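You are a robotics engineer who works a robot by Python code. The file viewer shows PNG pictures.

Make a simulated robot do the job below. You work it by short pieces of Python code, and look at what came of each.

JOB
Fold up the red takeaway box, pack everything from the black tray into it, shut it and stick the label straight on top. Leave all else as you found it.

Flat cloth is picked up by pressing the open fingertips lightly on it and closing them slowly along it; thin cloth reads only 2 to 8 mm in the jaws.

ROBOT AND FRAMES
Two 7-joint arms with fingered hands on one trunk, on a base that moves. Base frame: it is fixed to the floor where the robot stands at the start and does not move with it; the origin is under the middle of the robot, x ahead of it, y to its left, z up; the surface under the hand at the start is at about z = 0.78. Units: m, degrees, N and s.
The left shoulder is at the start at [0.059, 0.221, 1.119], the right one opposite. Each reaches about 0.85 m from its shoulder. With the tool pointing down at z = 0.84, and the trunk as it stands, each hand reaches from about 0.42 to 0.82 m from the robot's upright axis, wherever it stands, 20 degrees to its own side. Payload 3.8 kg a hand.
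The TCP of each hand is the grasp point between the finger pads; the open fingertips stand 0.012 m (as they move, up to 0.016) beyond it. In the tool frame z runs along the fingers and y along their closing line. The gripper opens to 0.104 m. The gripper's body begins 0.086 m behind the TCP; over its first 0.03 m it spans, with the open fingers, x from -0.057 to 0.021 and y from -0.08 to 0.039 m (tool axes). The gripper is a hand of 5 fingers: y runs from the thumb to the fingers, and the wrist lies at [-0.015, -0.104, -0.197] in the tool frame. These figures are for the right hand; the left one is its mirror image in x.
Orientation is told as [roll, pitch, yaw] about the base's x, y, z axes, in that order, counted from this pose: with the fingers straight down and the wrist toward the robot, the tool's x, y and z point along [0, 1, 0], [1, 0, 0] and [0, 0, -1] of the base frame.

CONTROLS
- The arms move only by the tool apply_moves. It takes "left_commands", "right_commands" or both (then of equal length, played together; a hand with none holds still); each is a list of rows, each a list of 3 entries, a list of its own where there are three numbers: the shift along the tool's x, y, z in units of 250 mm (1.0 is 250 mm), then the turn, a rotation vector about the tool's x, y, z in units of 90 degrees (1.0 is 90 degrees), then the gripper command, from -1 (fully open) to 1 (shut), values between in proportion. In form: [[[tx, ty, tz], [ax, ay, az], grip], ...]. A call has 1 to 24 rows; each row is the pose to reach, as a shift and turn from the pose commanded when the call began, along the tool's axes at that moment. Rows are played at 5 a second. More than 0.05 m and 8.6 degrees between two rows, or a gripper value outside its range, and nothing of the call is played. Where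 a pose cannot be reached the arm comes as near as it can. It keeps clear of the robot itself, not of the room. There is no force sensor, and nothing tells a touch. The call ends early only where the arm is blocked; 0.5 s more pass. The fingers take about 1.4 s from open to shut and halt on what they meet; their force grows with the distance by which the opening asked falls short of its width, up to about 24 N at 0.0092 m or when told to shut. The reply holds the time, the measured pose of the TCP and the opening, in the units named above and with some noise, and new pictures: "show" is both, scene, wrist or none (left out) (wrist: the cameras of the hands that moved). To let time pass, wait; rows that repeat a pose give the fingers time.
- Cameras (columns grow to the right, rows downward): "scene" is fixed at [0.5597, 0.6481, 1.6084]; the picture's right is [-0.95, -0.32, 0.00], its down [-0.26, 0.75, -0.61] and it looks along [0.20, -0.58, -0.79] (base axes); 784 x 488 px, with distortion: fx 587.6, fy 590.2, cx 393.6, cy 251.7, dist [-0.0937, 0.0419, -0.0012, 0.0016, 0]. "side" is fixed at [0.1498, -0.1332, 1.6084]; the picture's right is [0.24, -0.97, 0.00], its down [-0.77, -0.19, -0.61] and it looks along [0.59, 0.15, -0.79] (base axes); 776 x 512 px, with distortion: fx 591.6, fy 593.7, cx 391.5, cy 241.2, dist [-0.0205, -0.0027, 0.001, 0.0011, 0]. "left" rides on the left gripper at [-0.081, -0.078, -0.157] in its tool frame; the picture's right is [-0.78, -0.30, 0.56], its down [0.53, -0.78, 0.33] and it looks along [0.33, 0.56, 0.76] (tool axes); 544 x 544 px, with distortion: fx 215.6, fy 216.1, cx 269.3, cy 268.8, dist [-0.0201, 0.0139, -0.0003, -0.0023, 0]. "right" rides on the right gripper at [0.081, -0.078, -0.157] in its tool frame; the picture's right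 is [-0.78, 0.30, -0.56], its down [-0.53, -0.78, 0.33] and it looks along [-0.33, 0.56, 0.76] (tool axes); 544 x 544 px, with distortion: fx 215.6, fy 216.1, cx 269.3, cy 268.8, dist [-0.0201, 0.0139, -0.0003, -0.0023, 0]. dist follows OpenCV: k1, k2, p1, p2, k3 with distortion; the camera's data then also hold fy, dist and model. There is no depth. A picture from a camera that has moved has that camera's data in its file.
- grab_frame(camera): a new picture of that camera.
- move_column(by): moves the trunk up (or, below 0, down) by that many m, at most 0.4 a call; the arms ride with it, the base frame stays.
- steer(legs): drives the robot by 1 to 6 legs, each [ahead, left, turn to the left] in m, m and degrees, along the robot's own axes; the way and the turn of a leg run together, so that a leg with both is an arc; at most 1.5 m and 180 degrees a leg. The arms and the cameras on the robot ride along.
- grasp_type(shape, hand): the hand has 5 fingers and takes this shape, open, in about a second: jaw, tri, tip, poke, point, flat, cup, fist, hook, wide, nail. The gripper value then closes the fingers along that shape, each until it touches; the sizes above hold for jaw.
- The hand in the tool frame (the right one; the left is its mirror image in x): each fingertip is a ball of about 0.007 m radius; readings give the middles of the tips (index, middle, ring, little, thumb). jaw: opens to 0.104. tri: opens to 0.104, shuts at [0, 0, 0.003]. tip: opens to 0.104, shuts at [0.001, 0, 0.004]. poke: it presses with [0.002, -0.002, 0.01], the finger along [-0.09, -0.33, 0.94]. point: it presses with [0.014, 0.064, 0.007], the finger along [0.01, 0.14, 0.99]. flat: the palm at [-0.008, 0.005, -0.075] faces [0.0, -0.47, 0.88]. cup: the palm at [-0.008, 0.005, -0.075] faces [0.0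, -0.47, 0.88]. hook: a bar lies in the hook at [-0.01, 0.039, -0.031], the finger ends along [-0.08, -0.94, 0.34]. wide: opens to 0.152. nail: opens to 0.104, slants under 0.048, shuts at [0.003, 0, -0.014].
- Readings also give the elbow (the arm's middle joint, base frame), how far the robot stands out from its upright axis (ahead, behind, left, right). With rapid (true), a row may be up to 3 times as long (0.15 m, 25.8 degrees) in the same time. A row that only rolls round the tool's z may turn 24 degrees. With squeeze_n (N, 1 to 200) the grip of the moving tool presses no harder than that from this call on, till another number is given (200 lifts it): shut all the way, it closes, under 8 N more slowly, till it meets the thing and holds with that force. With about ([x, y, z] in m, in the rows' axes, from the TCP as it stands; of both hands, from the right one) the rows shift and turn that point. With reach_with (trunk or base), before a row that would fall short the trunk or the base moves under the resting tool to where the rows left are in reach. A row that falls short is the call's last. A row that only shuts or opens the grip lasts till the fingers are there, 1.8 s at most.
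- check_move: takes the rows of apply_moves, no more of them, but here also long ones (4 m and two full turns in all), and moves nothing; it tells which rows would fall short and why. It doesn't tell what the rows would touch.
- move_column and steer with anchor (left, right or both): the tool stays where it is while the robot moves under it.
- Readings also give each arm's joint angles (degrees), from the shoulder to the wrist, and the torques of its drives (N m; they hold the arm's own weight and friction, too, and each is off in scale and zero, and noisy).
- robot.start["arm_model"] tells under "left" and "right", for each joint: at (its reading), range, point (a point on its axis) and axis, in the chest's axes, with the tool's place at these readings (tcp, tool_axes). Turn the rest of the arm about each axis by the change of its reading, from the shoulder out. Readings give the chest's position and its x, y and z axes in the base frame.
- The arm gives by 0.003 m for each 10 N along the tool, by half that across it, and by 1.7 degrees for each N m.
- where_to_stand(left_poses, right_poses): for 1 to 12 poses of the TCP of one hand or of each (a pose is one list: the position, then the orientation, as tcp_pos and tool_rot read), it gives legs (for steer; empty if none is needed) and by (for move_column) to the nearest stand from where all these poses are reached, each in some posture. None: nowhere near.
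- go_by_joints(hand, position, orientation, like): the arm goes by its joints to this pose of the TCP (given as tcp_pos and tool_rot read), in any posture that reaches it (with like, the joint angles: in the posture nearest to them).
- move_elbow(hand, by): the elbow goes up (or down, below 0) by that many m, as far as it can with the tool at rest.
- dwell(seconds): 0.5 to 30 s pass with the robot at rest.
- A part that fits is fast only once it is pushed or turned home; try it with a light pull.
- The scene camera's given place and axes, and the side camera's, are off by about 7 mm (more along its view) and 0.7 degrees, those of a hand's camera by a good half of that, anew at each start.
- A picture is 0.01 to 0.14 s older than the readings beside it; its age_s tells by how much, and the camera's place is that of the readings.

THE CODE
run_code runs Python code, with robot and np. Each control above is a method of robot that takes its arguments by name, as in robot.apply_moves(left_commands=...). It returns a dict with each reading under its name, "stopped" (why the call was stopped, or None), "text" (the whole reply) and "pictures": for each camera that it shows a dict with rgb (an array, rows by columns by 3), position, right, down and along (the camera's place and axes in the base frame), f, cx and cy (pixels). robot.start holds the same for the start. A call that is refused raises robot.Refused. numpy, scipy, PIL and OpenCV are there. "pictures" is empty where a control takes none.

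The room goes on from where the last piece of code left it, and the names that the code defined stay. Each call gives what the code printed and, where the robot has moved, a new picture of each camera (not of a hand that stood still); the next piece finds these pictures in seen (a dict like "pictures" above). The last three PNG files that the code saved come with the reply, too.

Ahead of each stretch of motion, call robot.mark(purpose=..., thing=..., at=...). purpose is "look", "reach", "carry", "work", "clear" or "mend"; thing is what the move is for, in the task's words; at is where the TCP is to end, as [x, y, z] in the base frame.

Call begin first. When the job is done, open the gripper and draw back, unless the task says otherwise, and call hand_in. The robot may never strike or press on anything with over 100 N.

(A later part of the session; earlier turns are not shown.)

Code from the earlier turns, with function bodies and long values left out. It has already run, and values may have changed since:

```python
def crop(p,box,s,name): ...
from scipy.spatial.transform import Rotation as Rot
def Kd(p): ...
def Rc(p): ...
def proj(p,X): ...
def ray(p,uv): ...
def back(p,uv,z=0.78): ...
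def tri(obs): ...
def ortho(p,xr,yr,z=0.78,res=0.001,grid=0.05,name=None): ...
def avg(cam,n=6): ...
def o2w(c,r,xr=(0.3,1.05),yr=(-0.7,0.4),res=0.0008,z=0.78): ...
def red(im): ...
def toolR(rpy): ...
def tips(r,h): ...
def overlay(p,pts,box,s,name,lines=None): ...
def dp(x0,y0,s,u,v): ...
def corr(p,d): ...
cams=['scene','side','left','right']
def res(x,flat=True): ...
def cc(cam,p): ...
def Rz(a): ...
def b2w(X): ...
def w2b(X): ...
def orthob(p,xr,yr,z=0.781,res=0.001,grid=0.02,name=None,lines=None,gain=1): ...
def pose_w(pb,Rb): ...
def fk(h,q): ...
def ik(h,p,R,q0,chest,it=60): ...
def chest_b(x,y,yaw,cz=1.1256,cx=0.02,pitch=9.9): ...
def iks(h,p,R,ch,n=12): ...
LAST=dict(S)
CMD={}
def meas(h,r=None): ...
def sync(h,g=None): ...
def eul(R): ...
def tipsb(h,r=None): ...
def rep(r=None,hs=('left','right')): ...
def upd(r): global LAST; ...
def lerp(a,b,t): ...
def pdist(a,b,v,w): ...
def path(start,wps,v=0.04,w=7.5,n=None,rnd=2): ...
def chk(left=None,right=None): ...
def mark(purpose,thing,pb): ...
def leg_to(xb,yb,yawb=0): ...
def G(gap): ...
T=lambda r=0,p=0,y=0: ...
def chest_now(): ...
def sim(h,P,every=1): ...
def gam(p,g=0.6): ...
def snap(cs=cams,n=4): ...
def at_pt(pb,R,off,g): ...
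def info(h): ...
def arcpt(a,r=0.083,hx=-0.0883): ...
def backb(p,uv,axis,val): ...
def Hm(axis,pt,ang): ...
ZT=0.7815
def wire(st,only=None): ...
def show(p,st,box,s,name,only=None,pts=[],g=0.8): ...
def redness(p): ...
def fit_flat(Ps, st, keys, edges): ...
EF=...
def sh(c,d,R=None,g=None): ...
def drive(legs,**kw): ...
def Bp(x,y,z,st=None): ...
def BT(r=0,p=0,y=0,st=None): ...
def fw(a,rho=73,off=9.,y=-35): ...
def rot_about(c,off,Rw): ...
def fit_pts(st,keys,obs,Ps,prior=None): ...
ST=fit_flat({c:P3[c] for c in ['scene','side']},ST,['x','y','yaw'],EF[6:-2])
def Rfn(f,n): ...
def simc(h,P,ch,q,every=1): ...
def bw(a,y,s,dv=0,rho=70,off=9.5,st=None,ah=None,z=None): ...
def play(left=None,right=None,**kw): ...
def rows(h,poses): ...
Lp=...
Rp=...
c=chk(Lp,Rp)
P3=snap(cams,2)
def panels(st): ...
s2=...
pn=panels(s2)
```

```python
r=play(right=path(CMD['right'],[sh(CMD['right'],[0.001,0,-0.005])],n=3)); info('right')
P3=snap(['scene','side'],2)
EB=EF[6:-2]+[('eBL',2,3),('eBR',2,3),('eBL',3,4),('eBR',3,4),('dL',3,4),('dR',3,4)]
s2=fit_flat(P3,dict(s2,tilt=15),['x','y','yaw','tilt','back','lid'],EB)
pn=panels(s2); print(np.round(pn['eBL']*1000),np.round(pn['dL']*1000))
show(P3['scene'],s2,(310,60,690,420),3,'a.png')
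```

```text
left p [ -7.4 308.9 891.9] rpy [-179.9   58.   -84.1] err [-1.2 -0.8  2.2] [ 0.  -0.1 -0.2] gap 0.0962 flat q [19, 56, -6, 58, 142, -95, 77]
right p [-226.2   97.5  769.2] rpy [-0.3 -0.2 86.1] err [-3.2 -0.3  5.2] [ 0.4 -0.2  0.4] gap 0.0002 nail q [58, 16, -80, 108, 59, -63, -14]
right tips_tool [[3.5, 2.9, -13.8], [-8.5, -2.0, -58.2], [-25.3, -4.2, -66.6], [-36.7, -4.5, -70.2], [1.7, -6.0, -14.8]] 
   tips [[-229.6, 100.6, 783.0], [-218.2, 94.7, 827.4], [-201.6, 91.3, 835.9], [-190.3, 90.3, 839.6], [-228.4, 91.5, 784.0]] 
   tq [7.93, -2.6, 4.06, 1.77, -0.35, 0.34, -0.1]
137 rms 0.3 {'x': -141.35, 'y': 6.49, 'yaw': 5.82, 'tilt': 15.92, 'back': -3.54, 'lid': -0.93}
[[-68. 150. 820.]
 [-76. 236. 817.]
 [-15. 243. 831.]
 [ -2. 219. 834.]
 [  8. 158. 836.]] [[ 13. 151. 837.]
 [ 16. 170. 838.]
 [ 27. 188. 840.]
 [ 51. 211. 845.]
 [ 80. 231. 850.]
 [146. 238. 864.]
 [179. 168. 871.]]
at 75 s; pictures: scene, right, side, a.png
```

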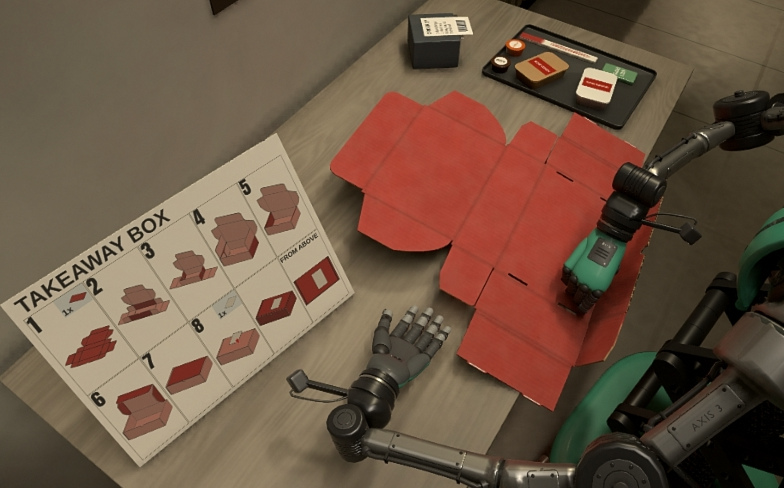

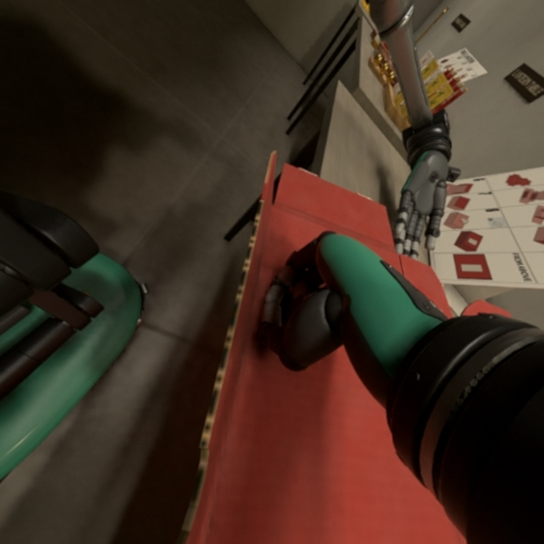

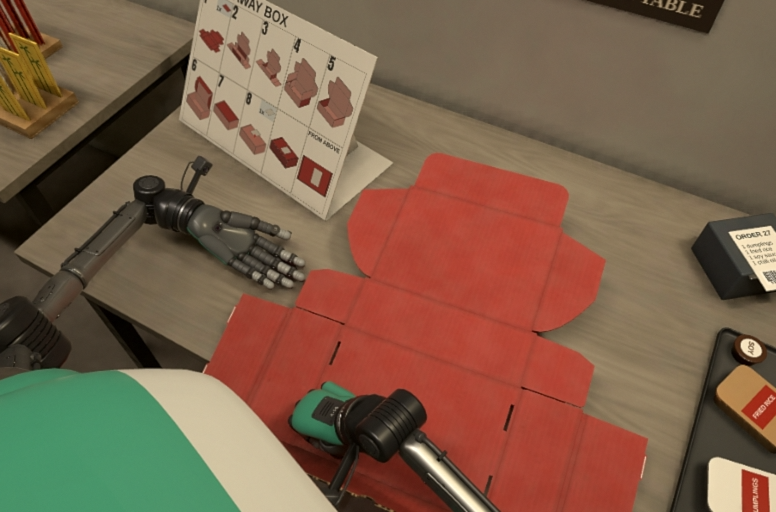

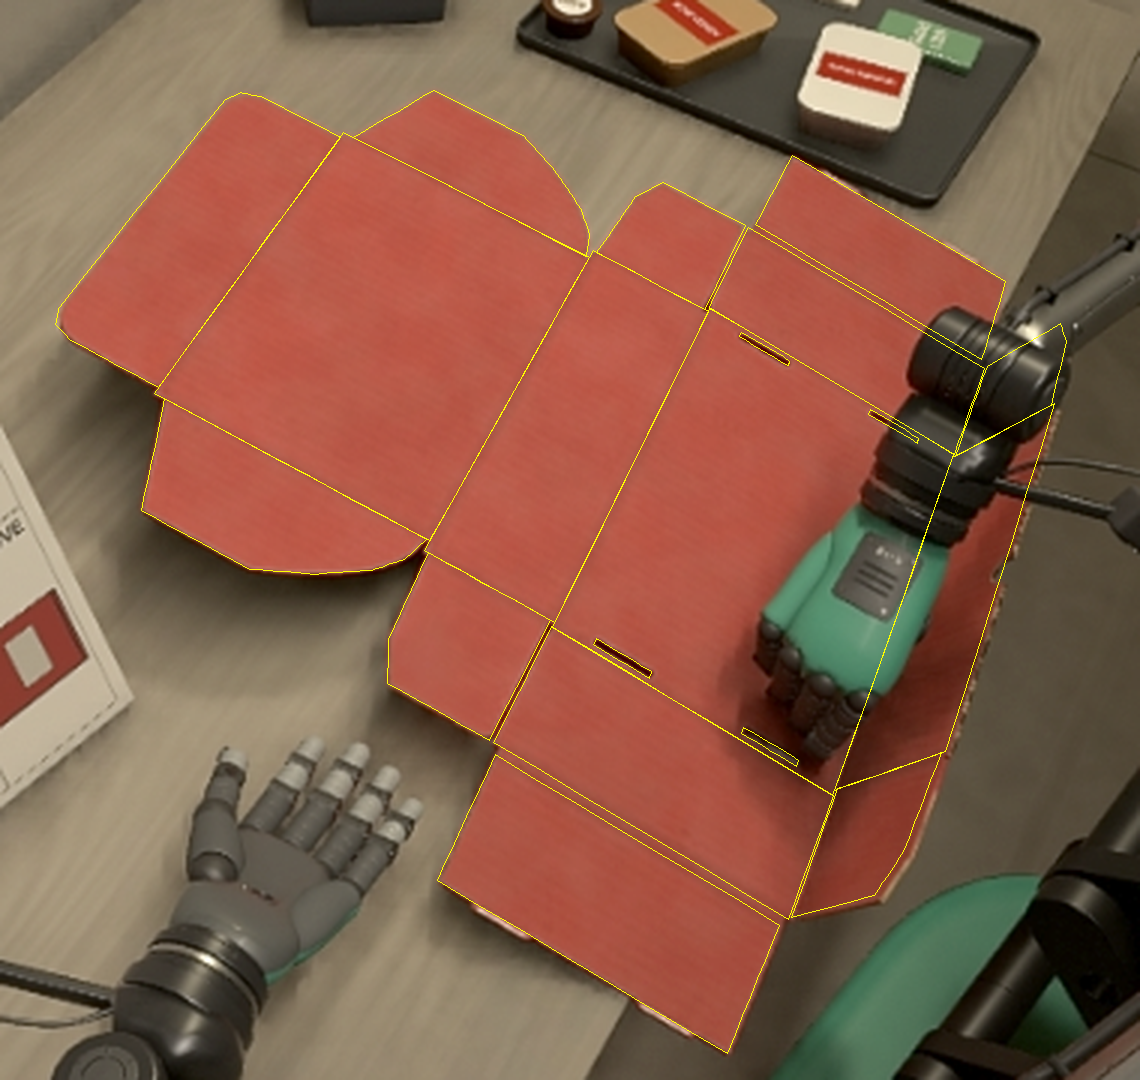

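```python
ST.update(x=s2['x'],y=s2['y'],yaw=s2['yaw']); sync('left')
Lp=path(CMD['left'],[bw(0,215,22,0,66,z=13),bw(0,120,20,0,66,z=13)],v=0.02,w=4)
mark('reach','back wall of the red takeaway box',Lp[-1][0])
r=play(Lp); info('left'); info('right')
P3=snap(['scene','side'],2)
s2=fit_flat(P3,s2,['x','y','yaw','tilt','roll','back','lid'],[e for e in EB if e[0]!='eBL'])
show(P3['scene'],s2,(310,60,690,420),3,'a.png',pts=tipsb('left'))
```

```text
left p [  9.3 200.5 885.2] rpy [-179.9   47.8  -83.7] err [ 1.6  1.4 -0.3] [-0.2 -0.1  0.4] gap 0.0962 flat q [20, 44, -8, 66, 142, -85, 78]
right p [-226.2   97.5  769.1] rpy [-0.3 -0.1 86.2] err [-3.2 -0.3  5.1] [ 0.3 -0.2  0.5] gap 0.0002 nail q [58, 16, -80, 108, 59, -63, -14]
left tips_tool [[-11.6, 95.9, -24.4], [10.8, 105.4, -18.9], [33.0, 97.6, -24.3], [55.3, 73.7, -34.4], [-40.3, 56.0, -46.8]] 
   tips [[26.0, 155.7, 797.8], [4.8, 142.9, 794.4], [-18.3, 149.7, 796.5], [-43.0, 170.6, 807.4], [49.8, 202.0, 812.3]] 
   tq [8.56, 8.87, 5.1, 4.36, 1.22, -0.18, -0.01]
right tips_tool [[3.5, 2.9, -13.8], [-8.5, -2.0, -58.2], [-25.3, -4.2, -66.6], [-36.7, -4.5, -70.2], [1.7, -6.0, -14.8]] 
   tips [[-229.6, 100.6, 782.9], [-218.2, 94.8, 827.3], [-201.6, 91.5, 835.8], [-190.3, 90.4, 839.5], [-228.4, 91.6, 783.9]] 
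   tq [8.67, -1.44, 4.58, 1.45, -0.44, 0.16, -0.15]
110 rms 0.18 {'x': -142.05, 'y': 5.32, 'yaw': 5.99, 'tilt': 15.87, 'roll': 0.14, 'back': -2.22, 'lid': -2.0}
at 76 s; pictures: scene, left, side, a.png
```

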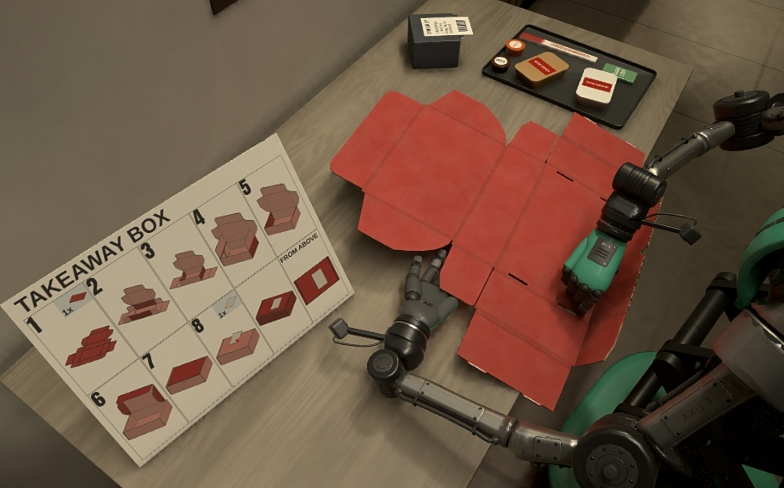

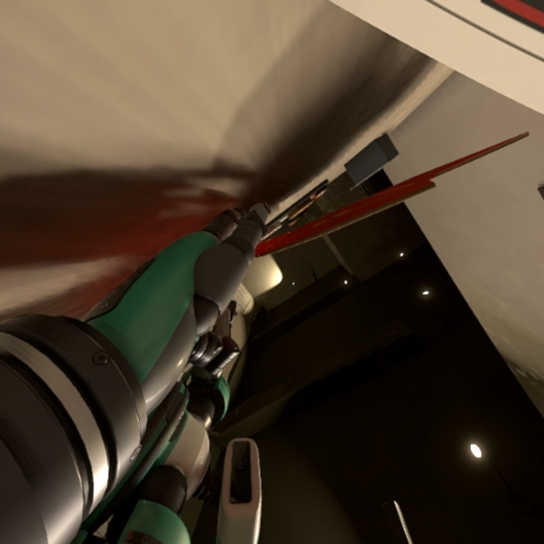

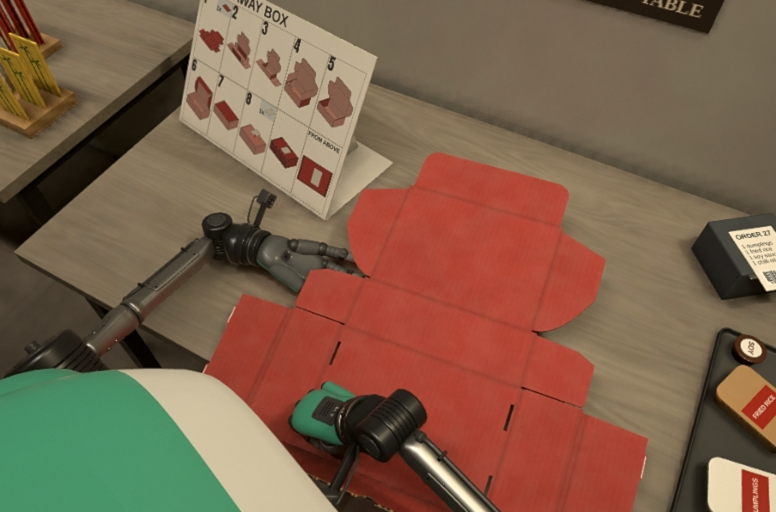

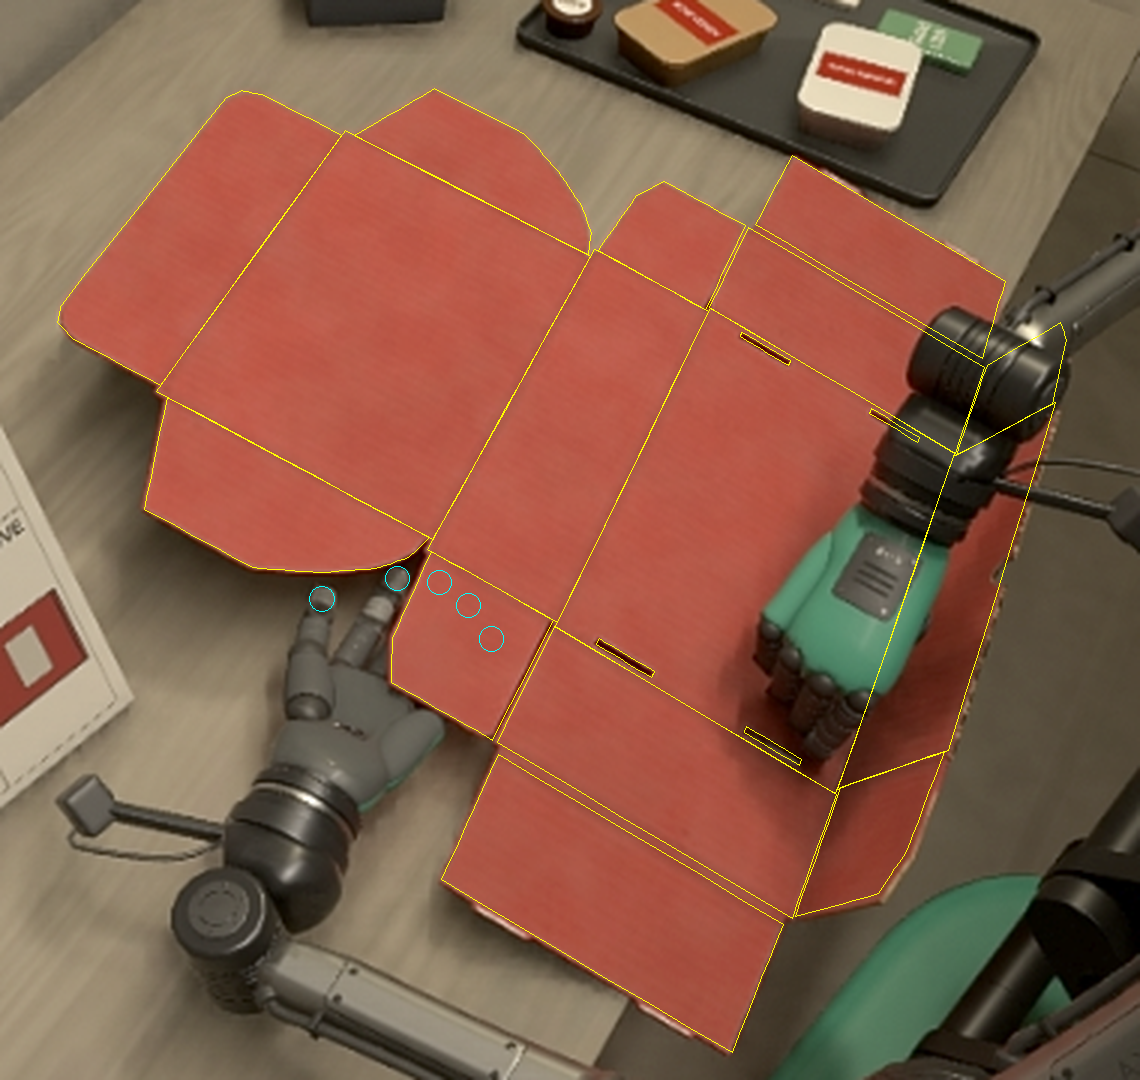

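```python
mark('clear','base of the red takeaway box',Bp(-65,25,115))
Rp=path(CMD['right'],[sh(CMD['right'],[0.001,0,0.016])],n=5)
Rp+=path(Rp[-1],[(Bp(-60,90,90),BT(0,0,70),1),(Bp(-65,25,118),BT(0,8,0),-1)],w=8.2)
r=play(right=Rp)
upd(robot.grasp_type(shape='flat',hand='right')); info('right')
P3=snap(['scene','side'],2)
s2=fit_flat(P3,dict(s2,tilt=12,roll=2),['x','y','yaw','tilt','roll','back','lid'],[e for e in EB if e[0]!='eBL'])
show(P3['scene'],s2,(310,60,690,420),3,'a.png',pts=tipsb('left'))
```

```text
left p [ 10.4 202.3 883.2] rpy [179.9  47.9 -83.8] err [ 2.7  3.3 -2.3] [-0.1  0.1  0.5] gap 0.0962 flat q [20, 44, -8, 66, 142, -85, 78]
right p [-213.4   24.2  897.6] rpy [0.4 8.  5.8] err [-4.8 -0.5 -1.9] [ 0.4  0.  -0.1] gap 0.0737 nail q [70, 12, -74, 126, 40, -110, 77]
right tips_tool [[12.1, 95.1, -23.2], [-11.2, 103.1, -15.6], [-32.0, 93.2, -18.7], [-55.9, 68.7, -28.4], [47.6, 53.2, -45.0]] 
   tips [[-116.3, 46.5, 905.9], [-107.1, 24.1, 897.1], [-114.2, 2.4, 901.4], [-134.5, -23.8, 914.3], [-158.3, 77.6, 933.6]] 
   tq [10.58, -2.38, 6.35, 2.37, -0.74, 0.21, 0.01]
106 rms 0.22 {'x': -144.97, 'y': 3.19, 'yaw': 5.92, 'tilt': 6.99, 'roll': 6.14, 'back': -4.01, 'lid': -4.36}
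at 81 s; pictures: scene, right, side, a.png
```

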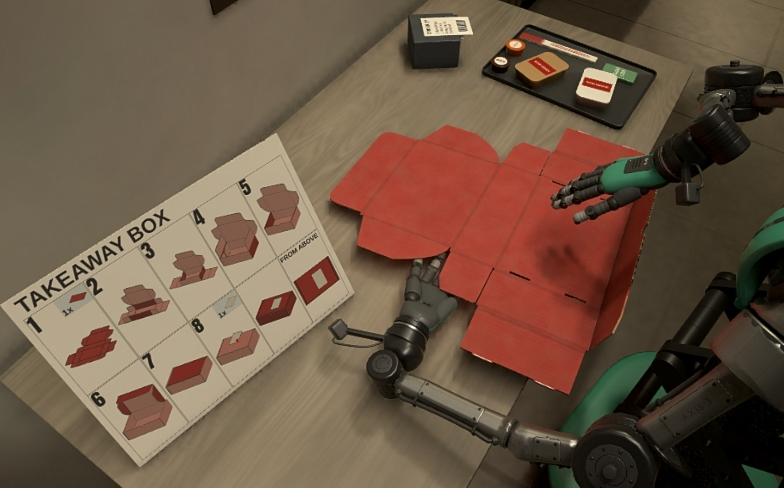

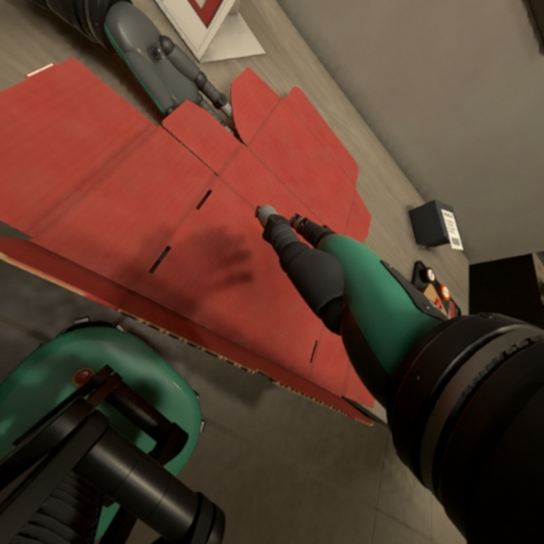

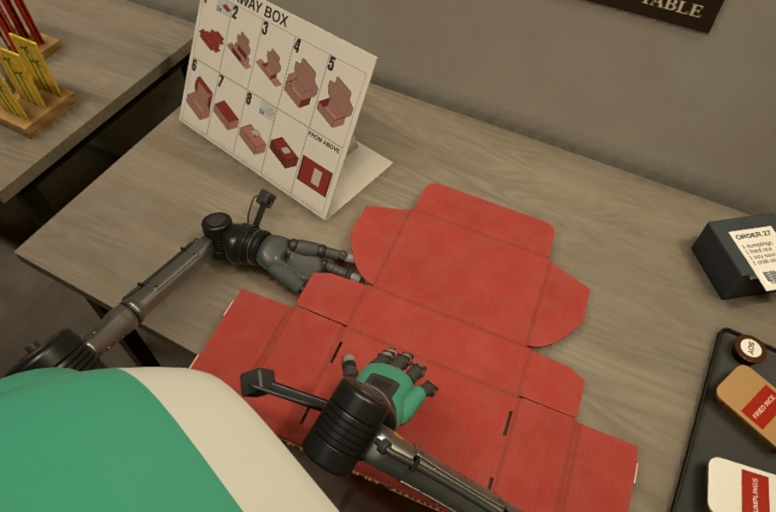

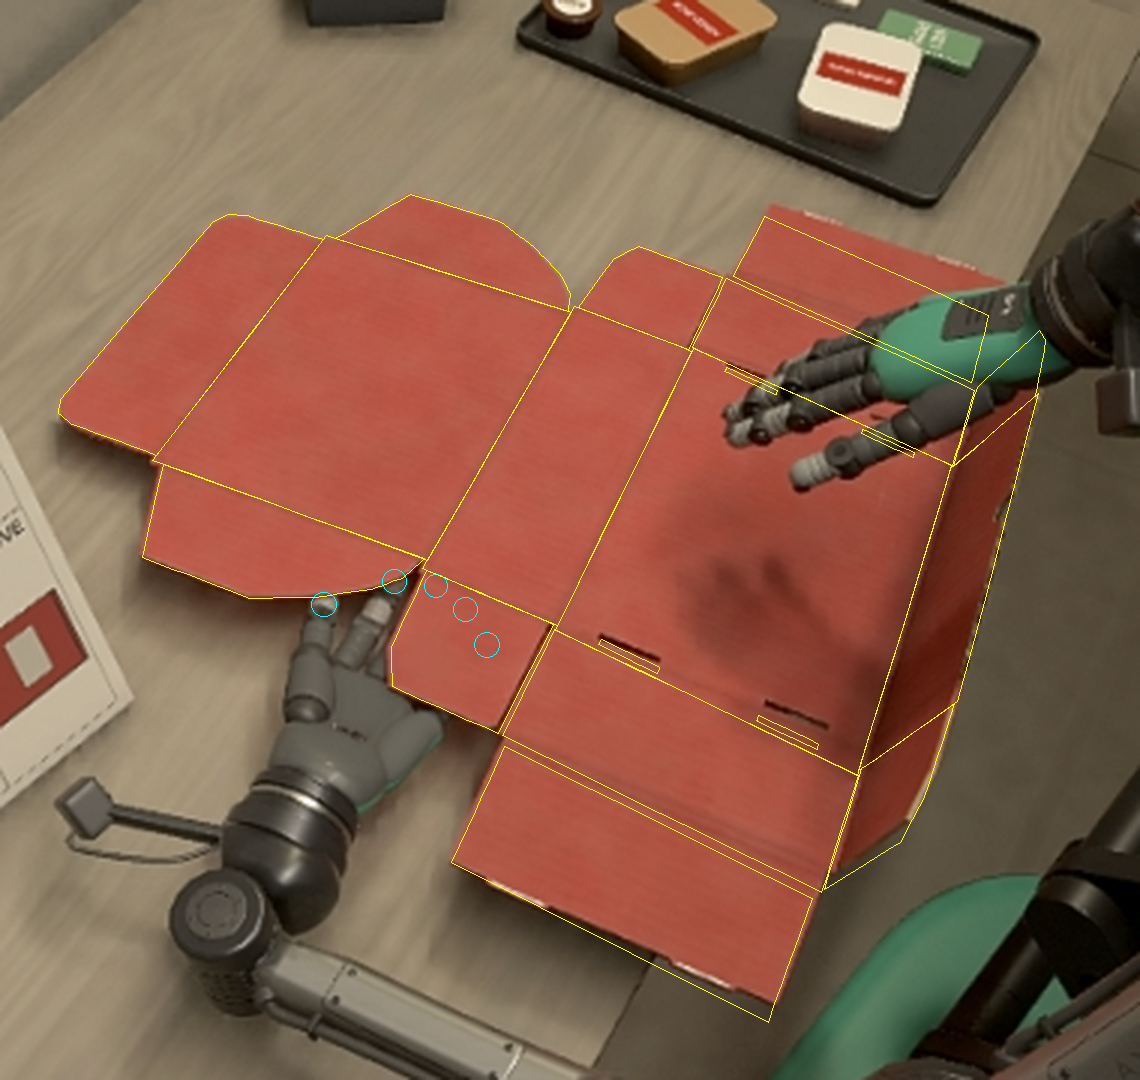

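```python
MID_R=np.array([-0.0112,0.1031,-0.0156]); sync('right'); sync('left')
ST.update(x=-142.5,y=5.,yaw=5.9)
mark('work','back wall of the red takeaway box',bw(62,126,6,8,68)[0])
RR=BT(0,8,0)
Rp=path(CMD['right'],[at_pt(Bp(25,45,45),RR,MID_R,-1)],n=3); Rp+=path(Rp[-1],[at_pt(Bp(25,45,-11),RR,MID_R,-1)],n=7)
Lp=[CMD['left']]*6+path(CMD['left'],[bw(22,124,20,0,66,ah=14)],n=4)
r=play(Lp,Rp); info('right')
Lp=path(CMD['left'],[bw(48,126,18,0,66),bw(62,126,6,8,68)],w=6)
r=play(Lp); info('left'); info('right')
P3=snap(cams,2)
show(P3['scene'],dict(ST,back=58),(370,20,690,420),2.6,'a.png',pts=tipsb('left'))
```

```text
left p [-19.2 199.  885.5] rpy [-158.5   46.6  -68. ] err [-1.7 -0.3 -2.8] [ 0.7 -0.5  0.3] gap 0.0962 flat q [16, 44, -5, 71, 141, -85, 64]
right p [-224.6   50.4  777.2] rpy [-0.1  5.8  6. ] err [ 2.6 -2.4  7.8] [ 0.1 -2.2  0.1] gap 0.0959 flat q [70, 12, -95, 119, 28, -94, 88]
right tips_tool [[10.8, 95.5, -23.7], [-11.0, 109.2, -24.0], [-32.7, 98.7, -24.3], [-55.0, 75.7, -35.9], [40.3, 56.5, -46.4]] 
   tips [[-128.8, 71.3, 791.1], [-113.0, 51.1, 790.1], [-121.0, 28.4, 791.5], [-140.3, 4.0, 805.4], [-168.2, 96.9, 817.6]] 
   tq [7.71, -0.59, 3.98, -0.18, 0.1, 0.08, 0.01]
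left p [-89.9 212.5 890.3] rpy [-110.1   21.8  -55.7] err [-1.8  0.2 -0.7] [0.4 0.2 0.2] gap 0.0 flat q [23, 42, -3, 66, 131, -107, 23]
right p [-224.    51.4  778.1] rpy [-0.2  5.6  5.9] err [ 3.1 -1.4  8.7] [ 0.  -2.4  0. ] gap 0.0959 flat q [70, 12, -95, 119, 27, -94, 88]
left tips_tool [[-11.1, 96.4, -24.4], [10.0, 106.8, -19.2], [33.7, 96.6, -23.5], [54.5, 75.0, -35.5], [-36.2, 57.2, -46.7]] 
   tips [[-16.9, 153.0, 856.4], [-25.3, 143.7, 835.8], [-39.0, 156.5, 817.5], [-51.8, 182.6, 803.6], [-9.7, 194.8, 885.7]] 
   tq [9.77, 7.44, 4.24, 5.63, 1.78, -0.93, -0.33]
right tips_tool [[10.8, 95.5, -23.7], [-11.0, 107.4, -19.9], [-32.2, 96.6, -23.8], [-55.0, 75.7, -35.9], [40.3, 56.5, -46.4]] 
   tips [[-128.3, 72.2, 792.3], [-114.6, 51.7, 787.5], [-122.7, 29.5, 792.5], [-139.9, 4.9, 806.6], [-167.7, 97.8, 818.6]] 
   tq [6.62, -1.44, 3.15, 0.75, 0.77, 0.09, 0.0]
at 86 s; pictures: scene, right, left, side, a.png
```

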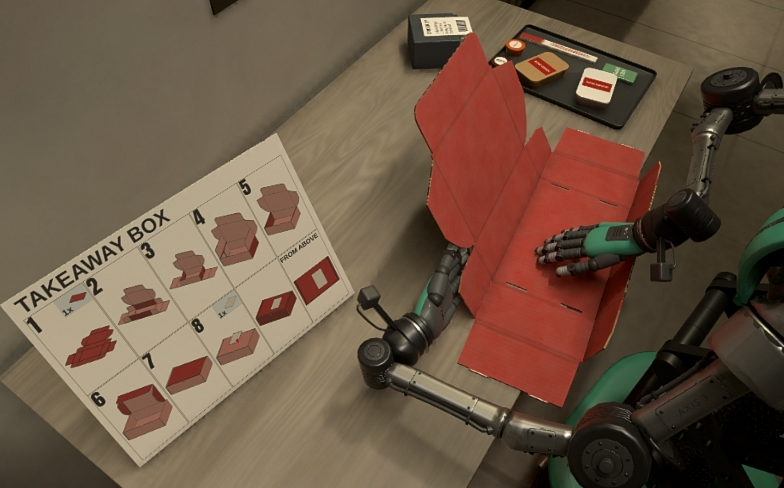

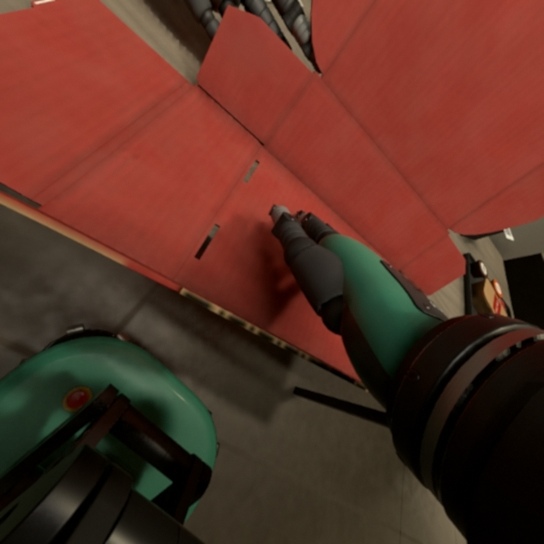

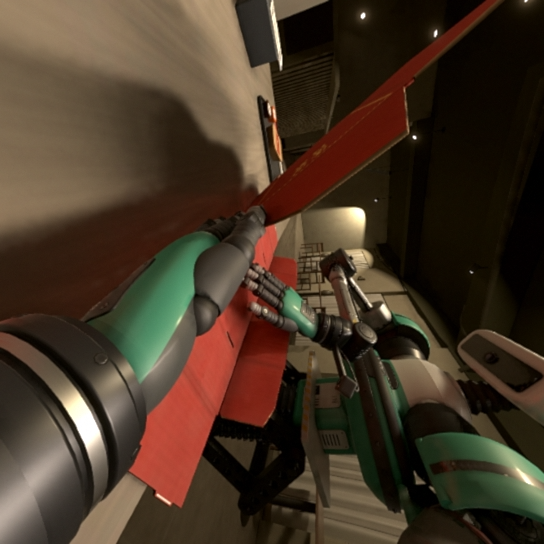

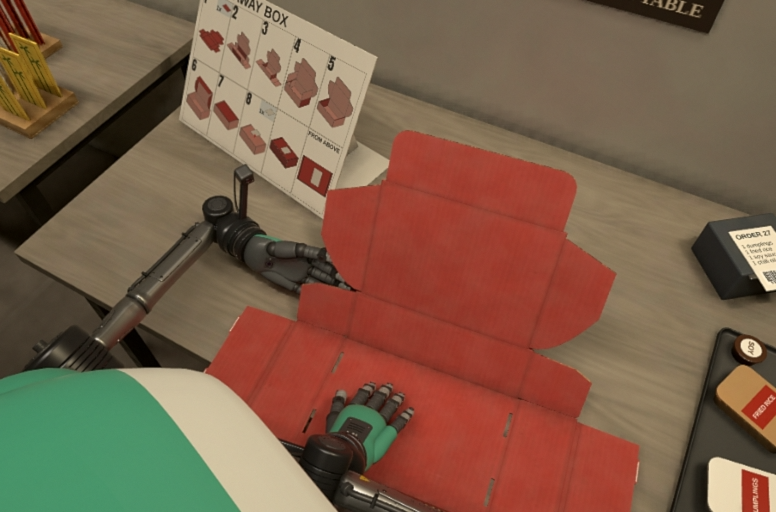

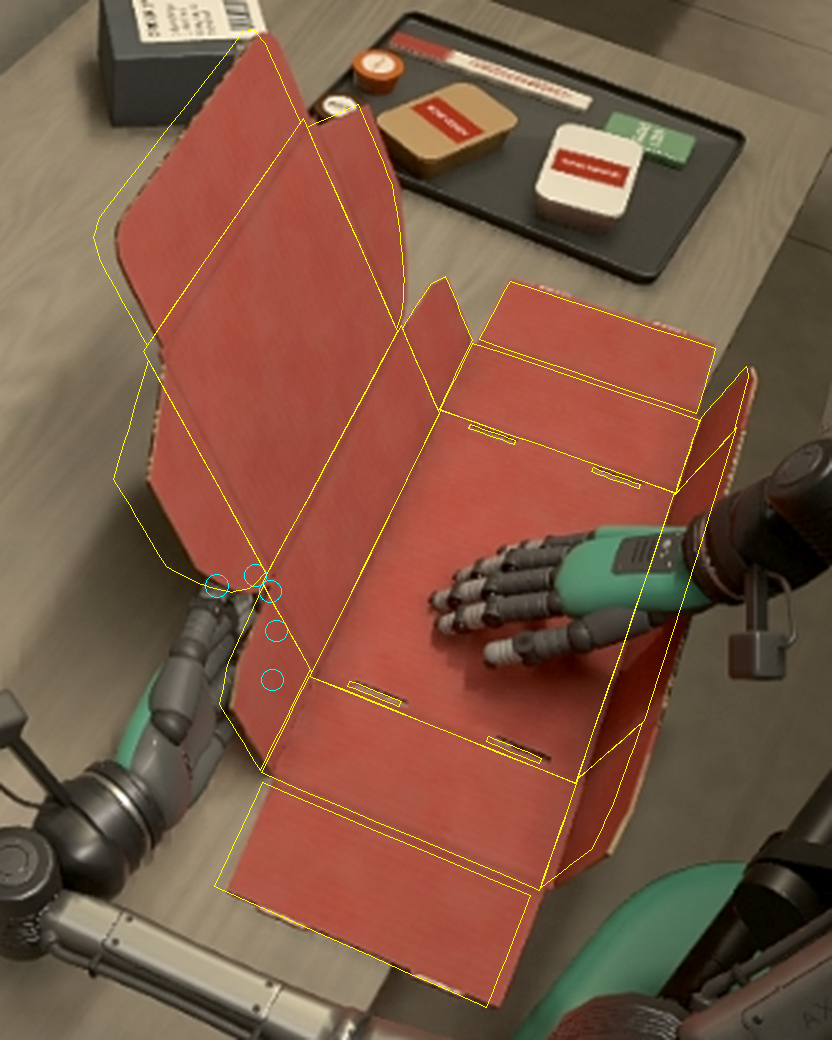

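```python
ES=[('iL',1,2),('iL',2,3),('iR',1,2),('iR',2,3)]
ST=fit_flat({c:P3[c] for c in ['scene','side']},ST,['x','y','yaw'],ES)
Lp=path(CMD['left'],[bw(72,100,0,12,72),bw(90,62,-3,8,74),bw(120,50,-6,2,74)],v=0.02,w=6)
c=chk(Lp+[bw(155,50,-8,0,74)])
if 'short' not in c['text']:
    r=play(Lp); info('left'); info('right')
    P3=snap(cams,2)
    ST=fit_flat({c:P3[c] for c in ['scene','side']},ST,['x','y','yaw'],ES)
    show(P3['scene'],dict(ST,back=118),(400,20,740,420),2.6,'a.png',pts=tipsb('left'))
```

```text
46 rms 0.53 {'x': -144.76, 'y': 2.69, 'yaw': 6.68}
every row is in reach
left fingertips at the last pose, as now bent (base frame): [[0.478, -0.024, 0.831], [0.495, -0.038, 0.823], [0.518, -0.031, 0.814], [0.543, -0.01, 0.808], [0.466, 0.022, 0.85]]
left p [-156.5  140.5  836.2] rpy [-61.3  -9.2 -62.9] err [-1.2 -2.1  2.3] [-0.1  0.   0.2] gap 0.0 flat q [13, 38, 0, 92, 112, -98, -22]
right p [-223.6   51.   778.2] rpy [-0.2  5.6  5.8] err [ 3.5 -1.7  8.8] [ 0.  -2.4 -0.1] gap 0.0959 flat q [70, 12, -95, 119, 27, -94, 88]
left tips_tool [[-11.1, 96.4, -24.4], [11.1, 105.5, -19.5], [33.7, 96.6, -23.5], [54.9, 75.2, -35.9], [-40.8, 57.3, -47.1]] 
   tips [[-100.4, 66.2, 872.8], [-89.0, 58.0, 852.7], [-78.9, 69.8, 833.6], [-68.9, 96.4, 817.7], [-115.6, 108.4, 903.0]] 
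   tq [6.54, 6.43, 3.59, 5.26, 1.08, -0.25, -0.26]
right tips_tool [[10.8, 95.5, -23.7], [-10.9, 106.2, -19.9], [-32.2, 96.6, -23.8], [-55.0, 75.7, -35.9], [40.3, 56.5, -46.4]] 
   tips [[-127.8, 71.7, 792.4], [-115.4, 51.1, 787.7], [-122.4, 29.0, 792.6], [-139.6, 4.4, 806.7], [-167.3, 97.4, 818.7]] 
   tq [6.34, -1.73, 2.91, 1.33, 1.05, 0.07, -0.05]
29 rms 0.65 {'x': -144.85, 'y': 2.0, 'yaw': 6.69}
at 88 s; pictures: scene, left, side, a.png
```

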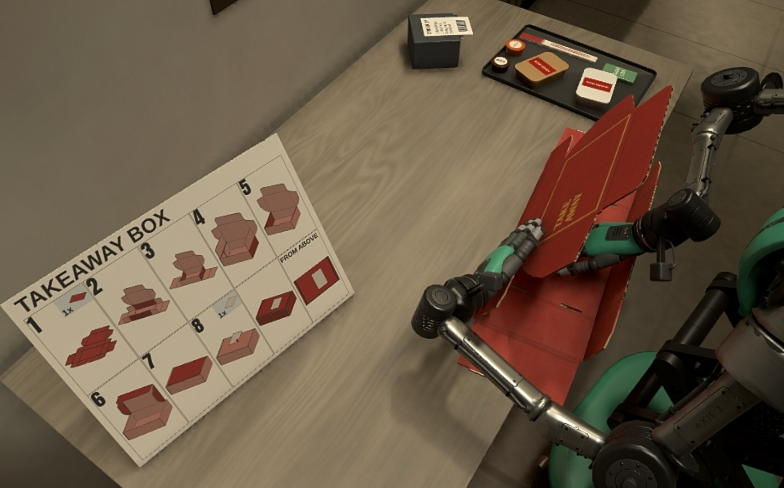

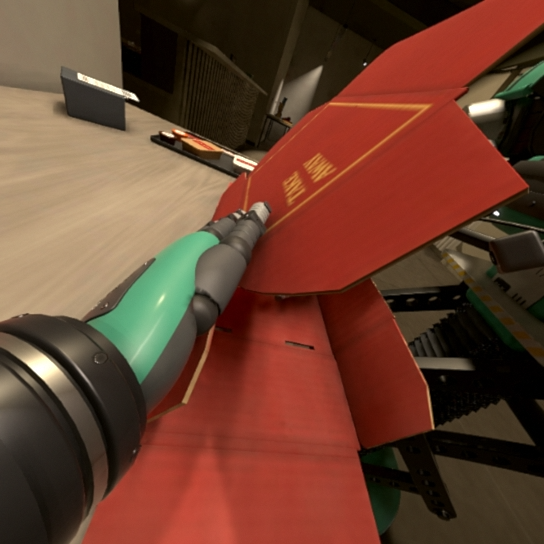

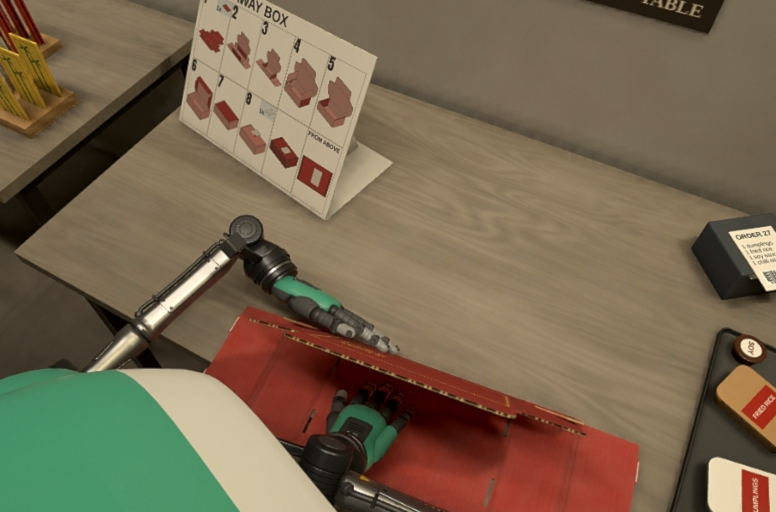

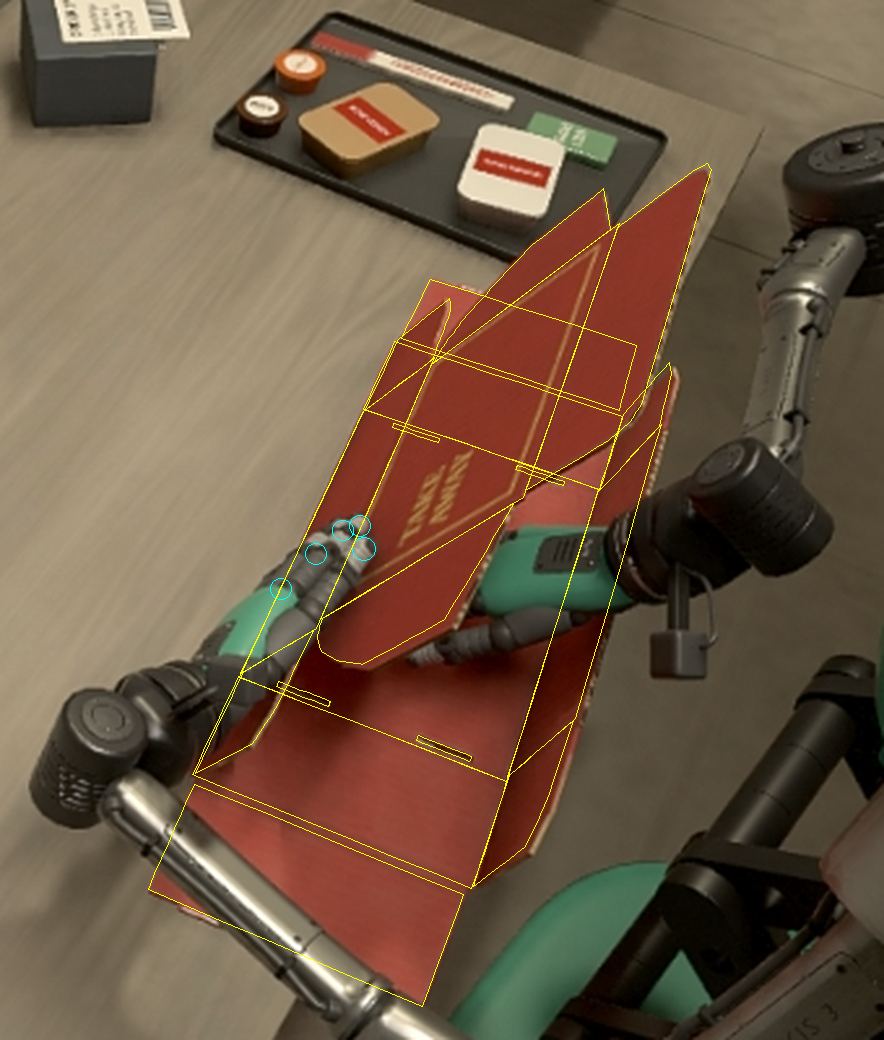

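```python
Lp=path(CMD['left'],[bw(138,50,-8,0,72),bw(155,50,-9,0,72)],v=0.02,w=6)
mark('work','back wall of the red takeaway box',Lp[-1][0])
r=play(Lp); info('left'); info('right')
P3=snap(cams,2)
ST=fit_flat({c:P3[c] for c in ['scene','side']},ST,['x','y','yaw'],ES)
show(P3['scene'],dict(ST,back=145,lid=-10),(400,20,740,420),2.6,'a.png',pts=tipsb('left'))
show(P3['side'],dict(ST,back=145,lid=-10),(180,200,660,512),2.4,'b.png',pts=tipsb('left'))
```

```text
left p [-161.6  142.2  786.8] rpy [-27.9 -19.1 -73.4] err [ 2.  -2.1  9. ] [-2.3  1.   1.1] gap 0.0961 flat q [0, 38, 7, 106, 100, -87, -50]
right p [-224.    50.8  777.9] rpy [-0.2  5.5  5.9] err [ 3.2 -1.9  8.5] [ 0.1 -2.5  0. ] gap 0.0959 flat q [70, 12, -95, 119, 27, -94, 88]
left tips_tool [[-10.4, 97.5, -28.2], [11.7, 106.1, -19.1], [33.7, 96.6, -23.5], [54.9, 75.2, -35.9], [-38.1, 62.0, -55.1]] 
   tips [[-134.3, 64.3, 846.9], [-115.6, 55.2, 832.3], [-97.0, 67.9, 823.1], [-79.3, 94.6, 817.1], [-158.7, 104.6, 869.9]] 
   tq [-3.3, 6.06, -3.1, 2.03, -3.12, -2.94, -1.29]
right tips_tool [[10.8, 95.5, -23.7], [-9.6, 105.8, -19.9], [-32.2, 96.6, -23.8], [-55.0, 75.7, -35.9], [40.3, 56.5, -46.4]] 
   tips [[-128.3, 71.7, 792.3], [-116.3, 52.4, 787.6], [-122.7, 29.0, 792.4], [-139.9, 4.4, 806.6], [-167.8, 97.3, 818.5]] 
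   tq [7.04, -1.91, 4.41, 0.62, 1.31, 0.14, -0.09]
28 rms 0.85 {'x': -146.09, 'y': 1.48, 'yaw': 7.0}
at 90 s; pictures: scene, left, side, a.png, b.png
```

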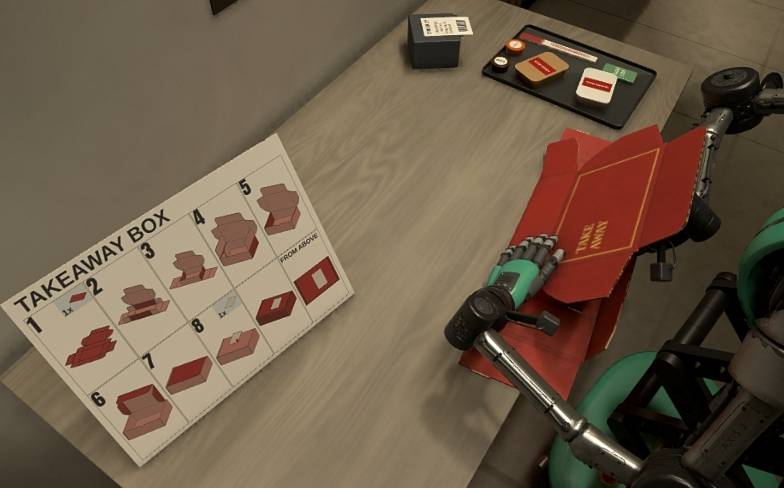

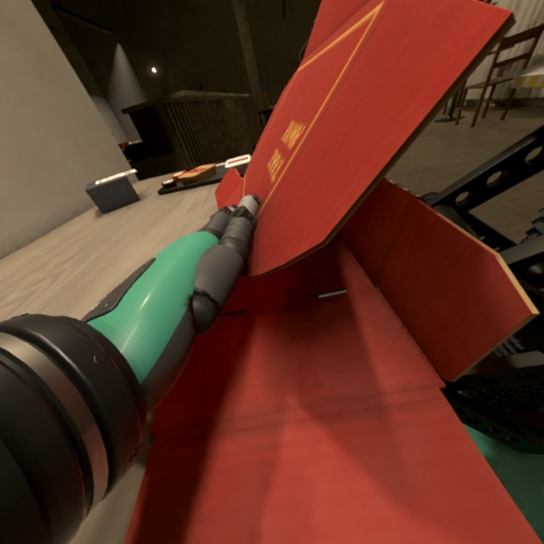

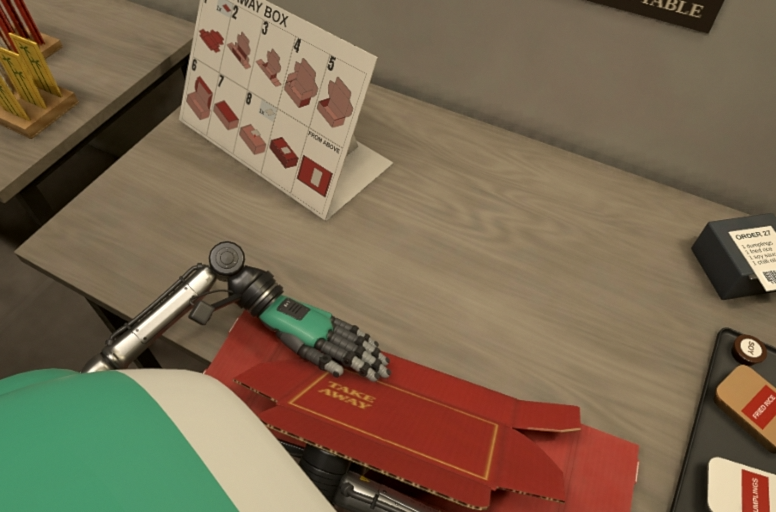

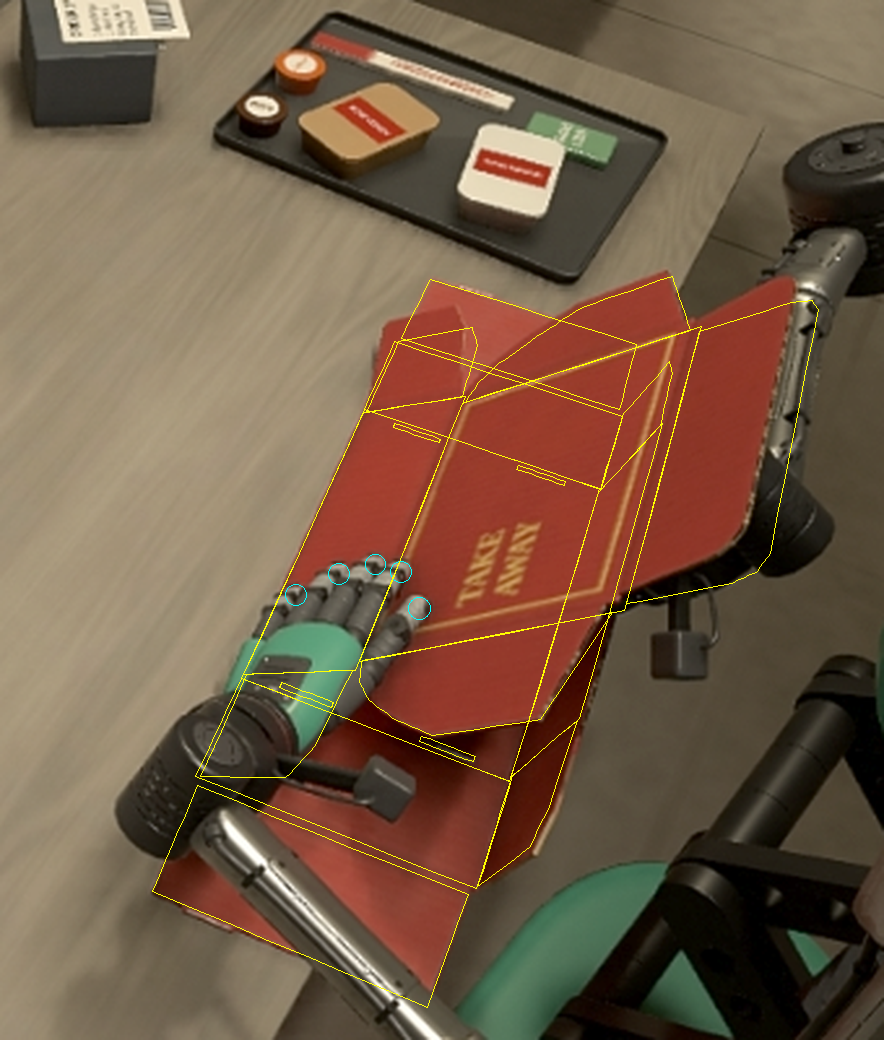

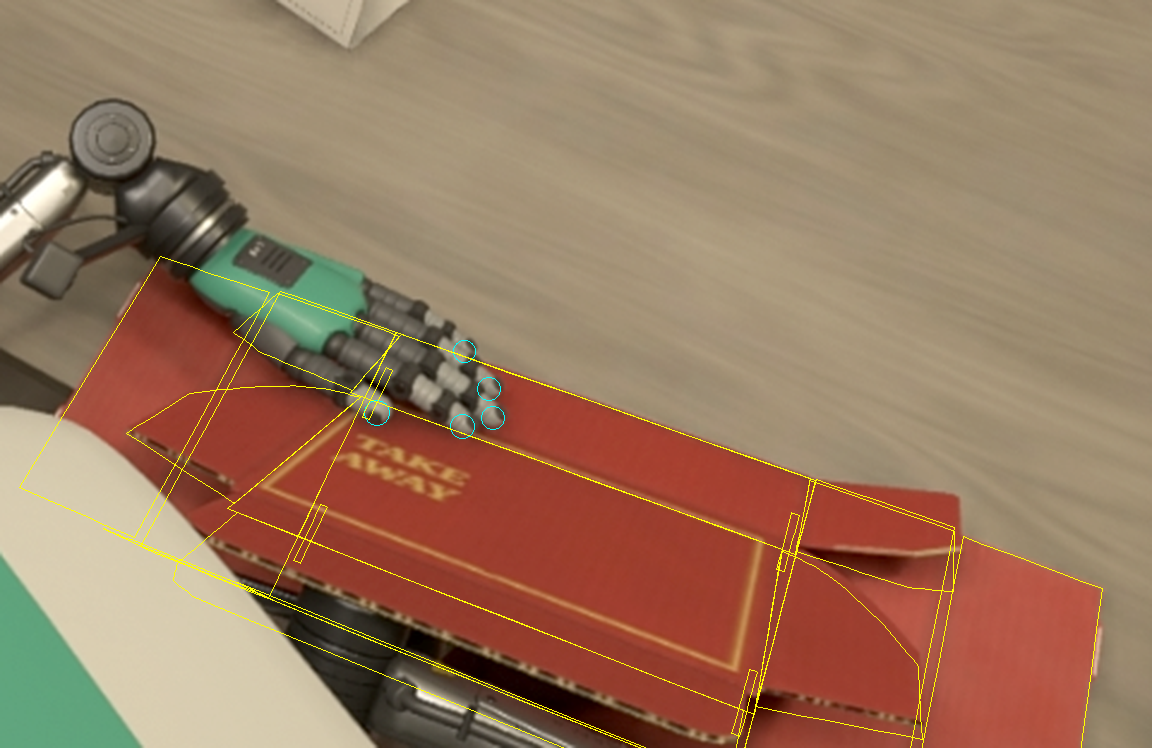

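```python
Lp=path(CMD['left'],[bw(120,52,-6,2,72),bw(90,70,-3,8,72),bw(70,140,0,12,66),bw(62,195,4,13,62)],v=0.035,w=8)
mark('reach','left back ear of the red takeaway box',Lp[-1][0])
r=play(Lp); info('left')
P3=snap(cams,2)
ST=fit_flat({c:P3[c] for c in ['scene','side']},ST,['x','y','yaw'],ES)
show(P3['scene'],dict(ST,back=78,front=72),(400,20,740,420),2.6,'a.png',pts=tipsb('left'))
show(P3['side'],dict(ST,back=78,front=72),(180,100,660,512),2.4,'b.png',pts=tipsb('left'))
```

```text
left p [-99.8 278.6 888.9] rpy [-108.7   24.6  -58.7] err [ 1.4 -0.3 -1.7] [-0.  -0.1 -0.3] gap 0.0001 flat q [29, 50, -12, 54, 136, -116, 16]
right p [-225.1   51.   778.2] rpy [-0.1  5.3  5.9] err [ 2.  -1.8  8.8] [ 0.2 -2.7  0. ] gap 0.0959 flat q [70, 12, -95, 119, 27, -94, 88]
left tips_tool [[-11.6, 96.2, -24.0], [11.7, 106.1, -19.1], [33.7, 96.6, -23.5], [54.9, 75.2, -35.9], [-41.6, 55.8, -47.3]] 
   tips [[-31.1, 216.4, 851.8], [-41.2, 209.7, 829.1], [-52.9, 223.5, 812.8], [-64.0, 251.3, 799.8], [-18.6, 256.8, 887.7]] 
   tq [9.36, 9.27, 4.78, 2.76, 1.1, -0.27, -0.23]
46 rms 0.47 {'x': -145.77, 'y': 2.34, 'yaw': 6.89}
at 94 s; pictures: scene, left, side, a.png, b.png
```

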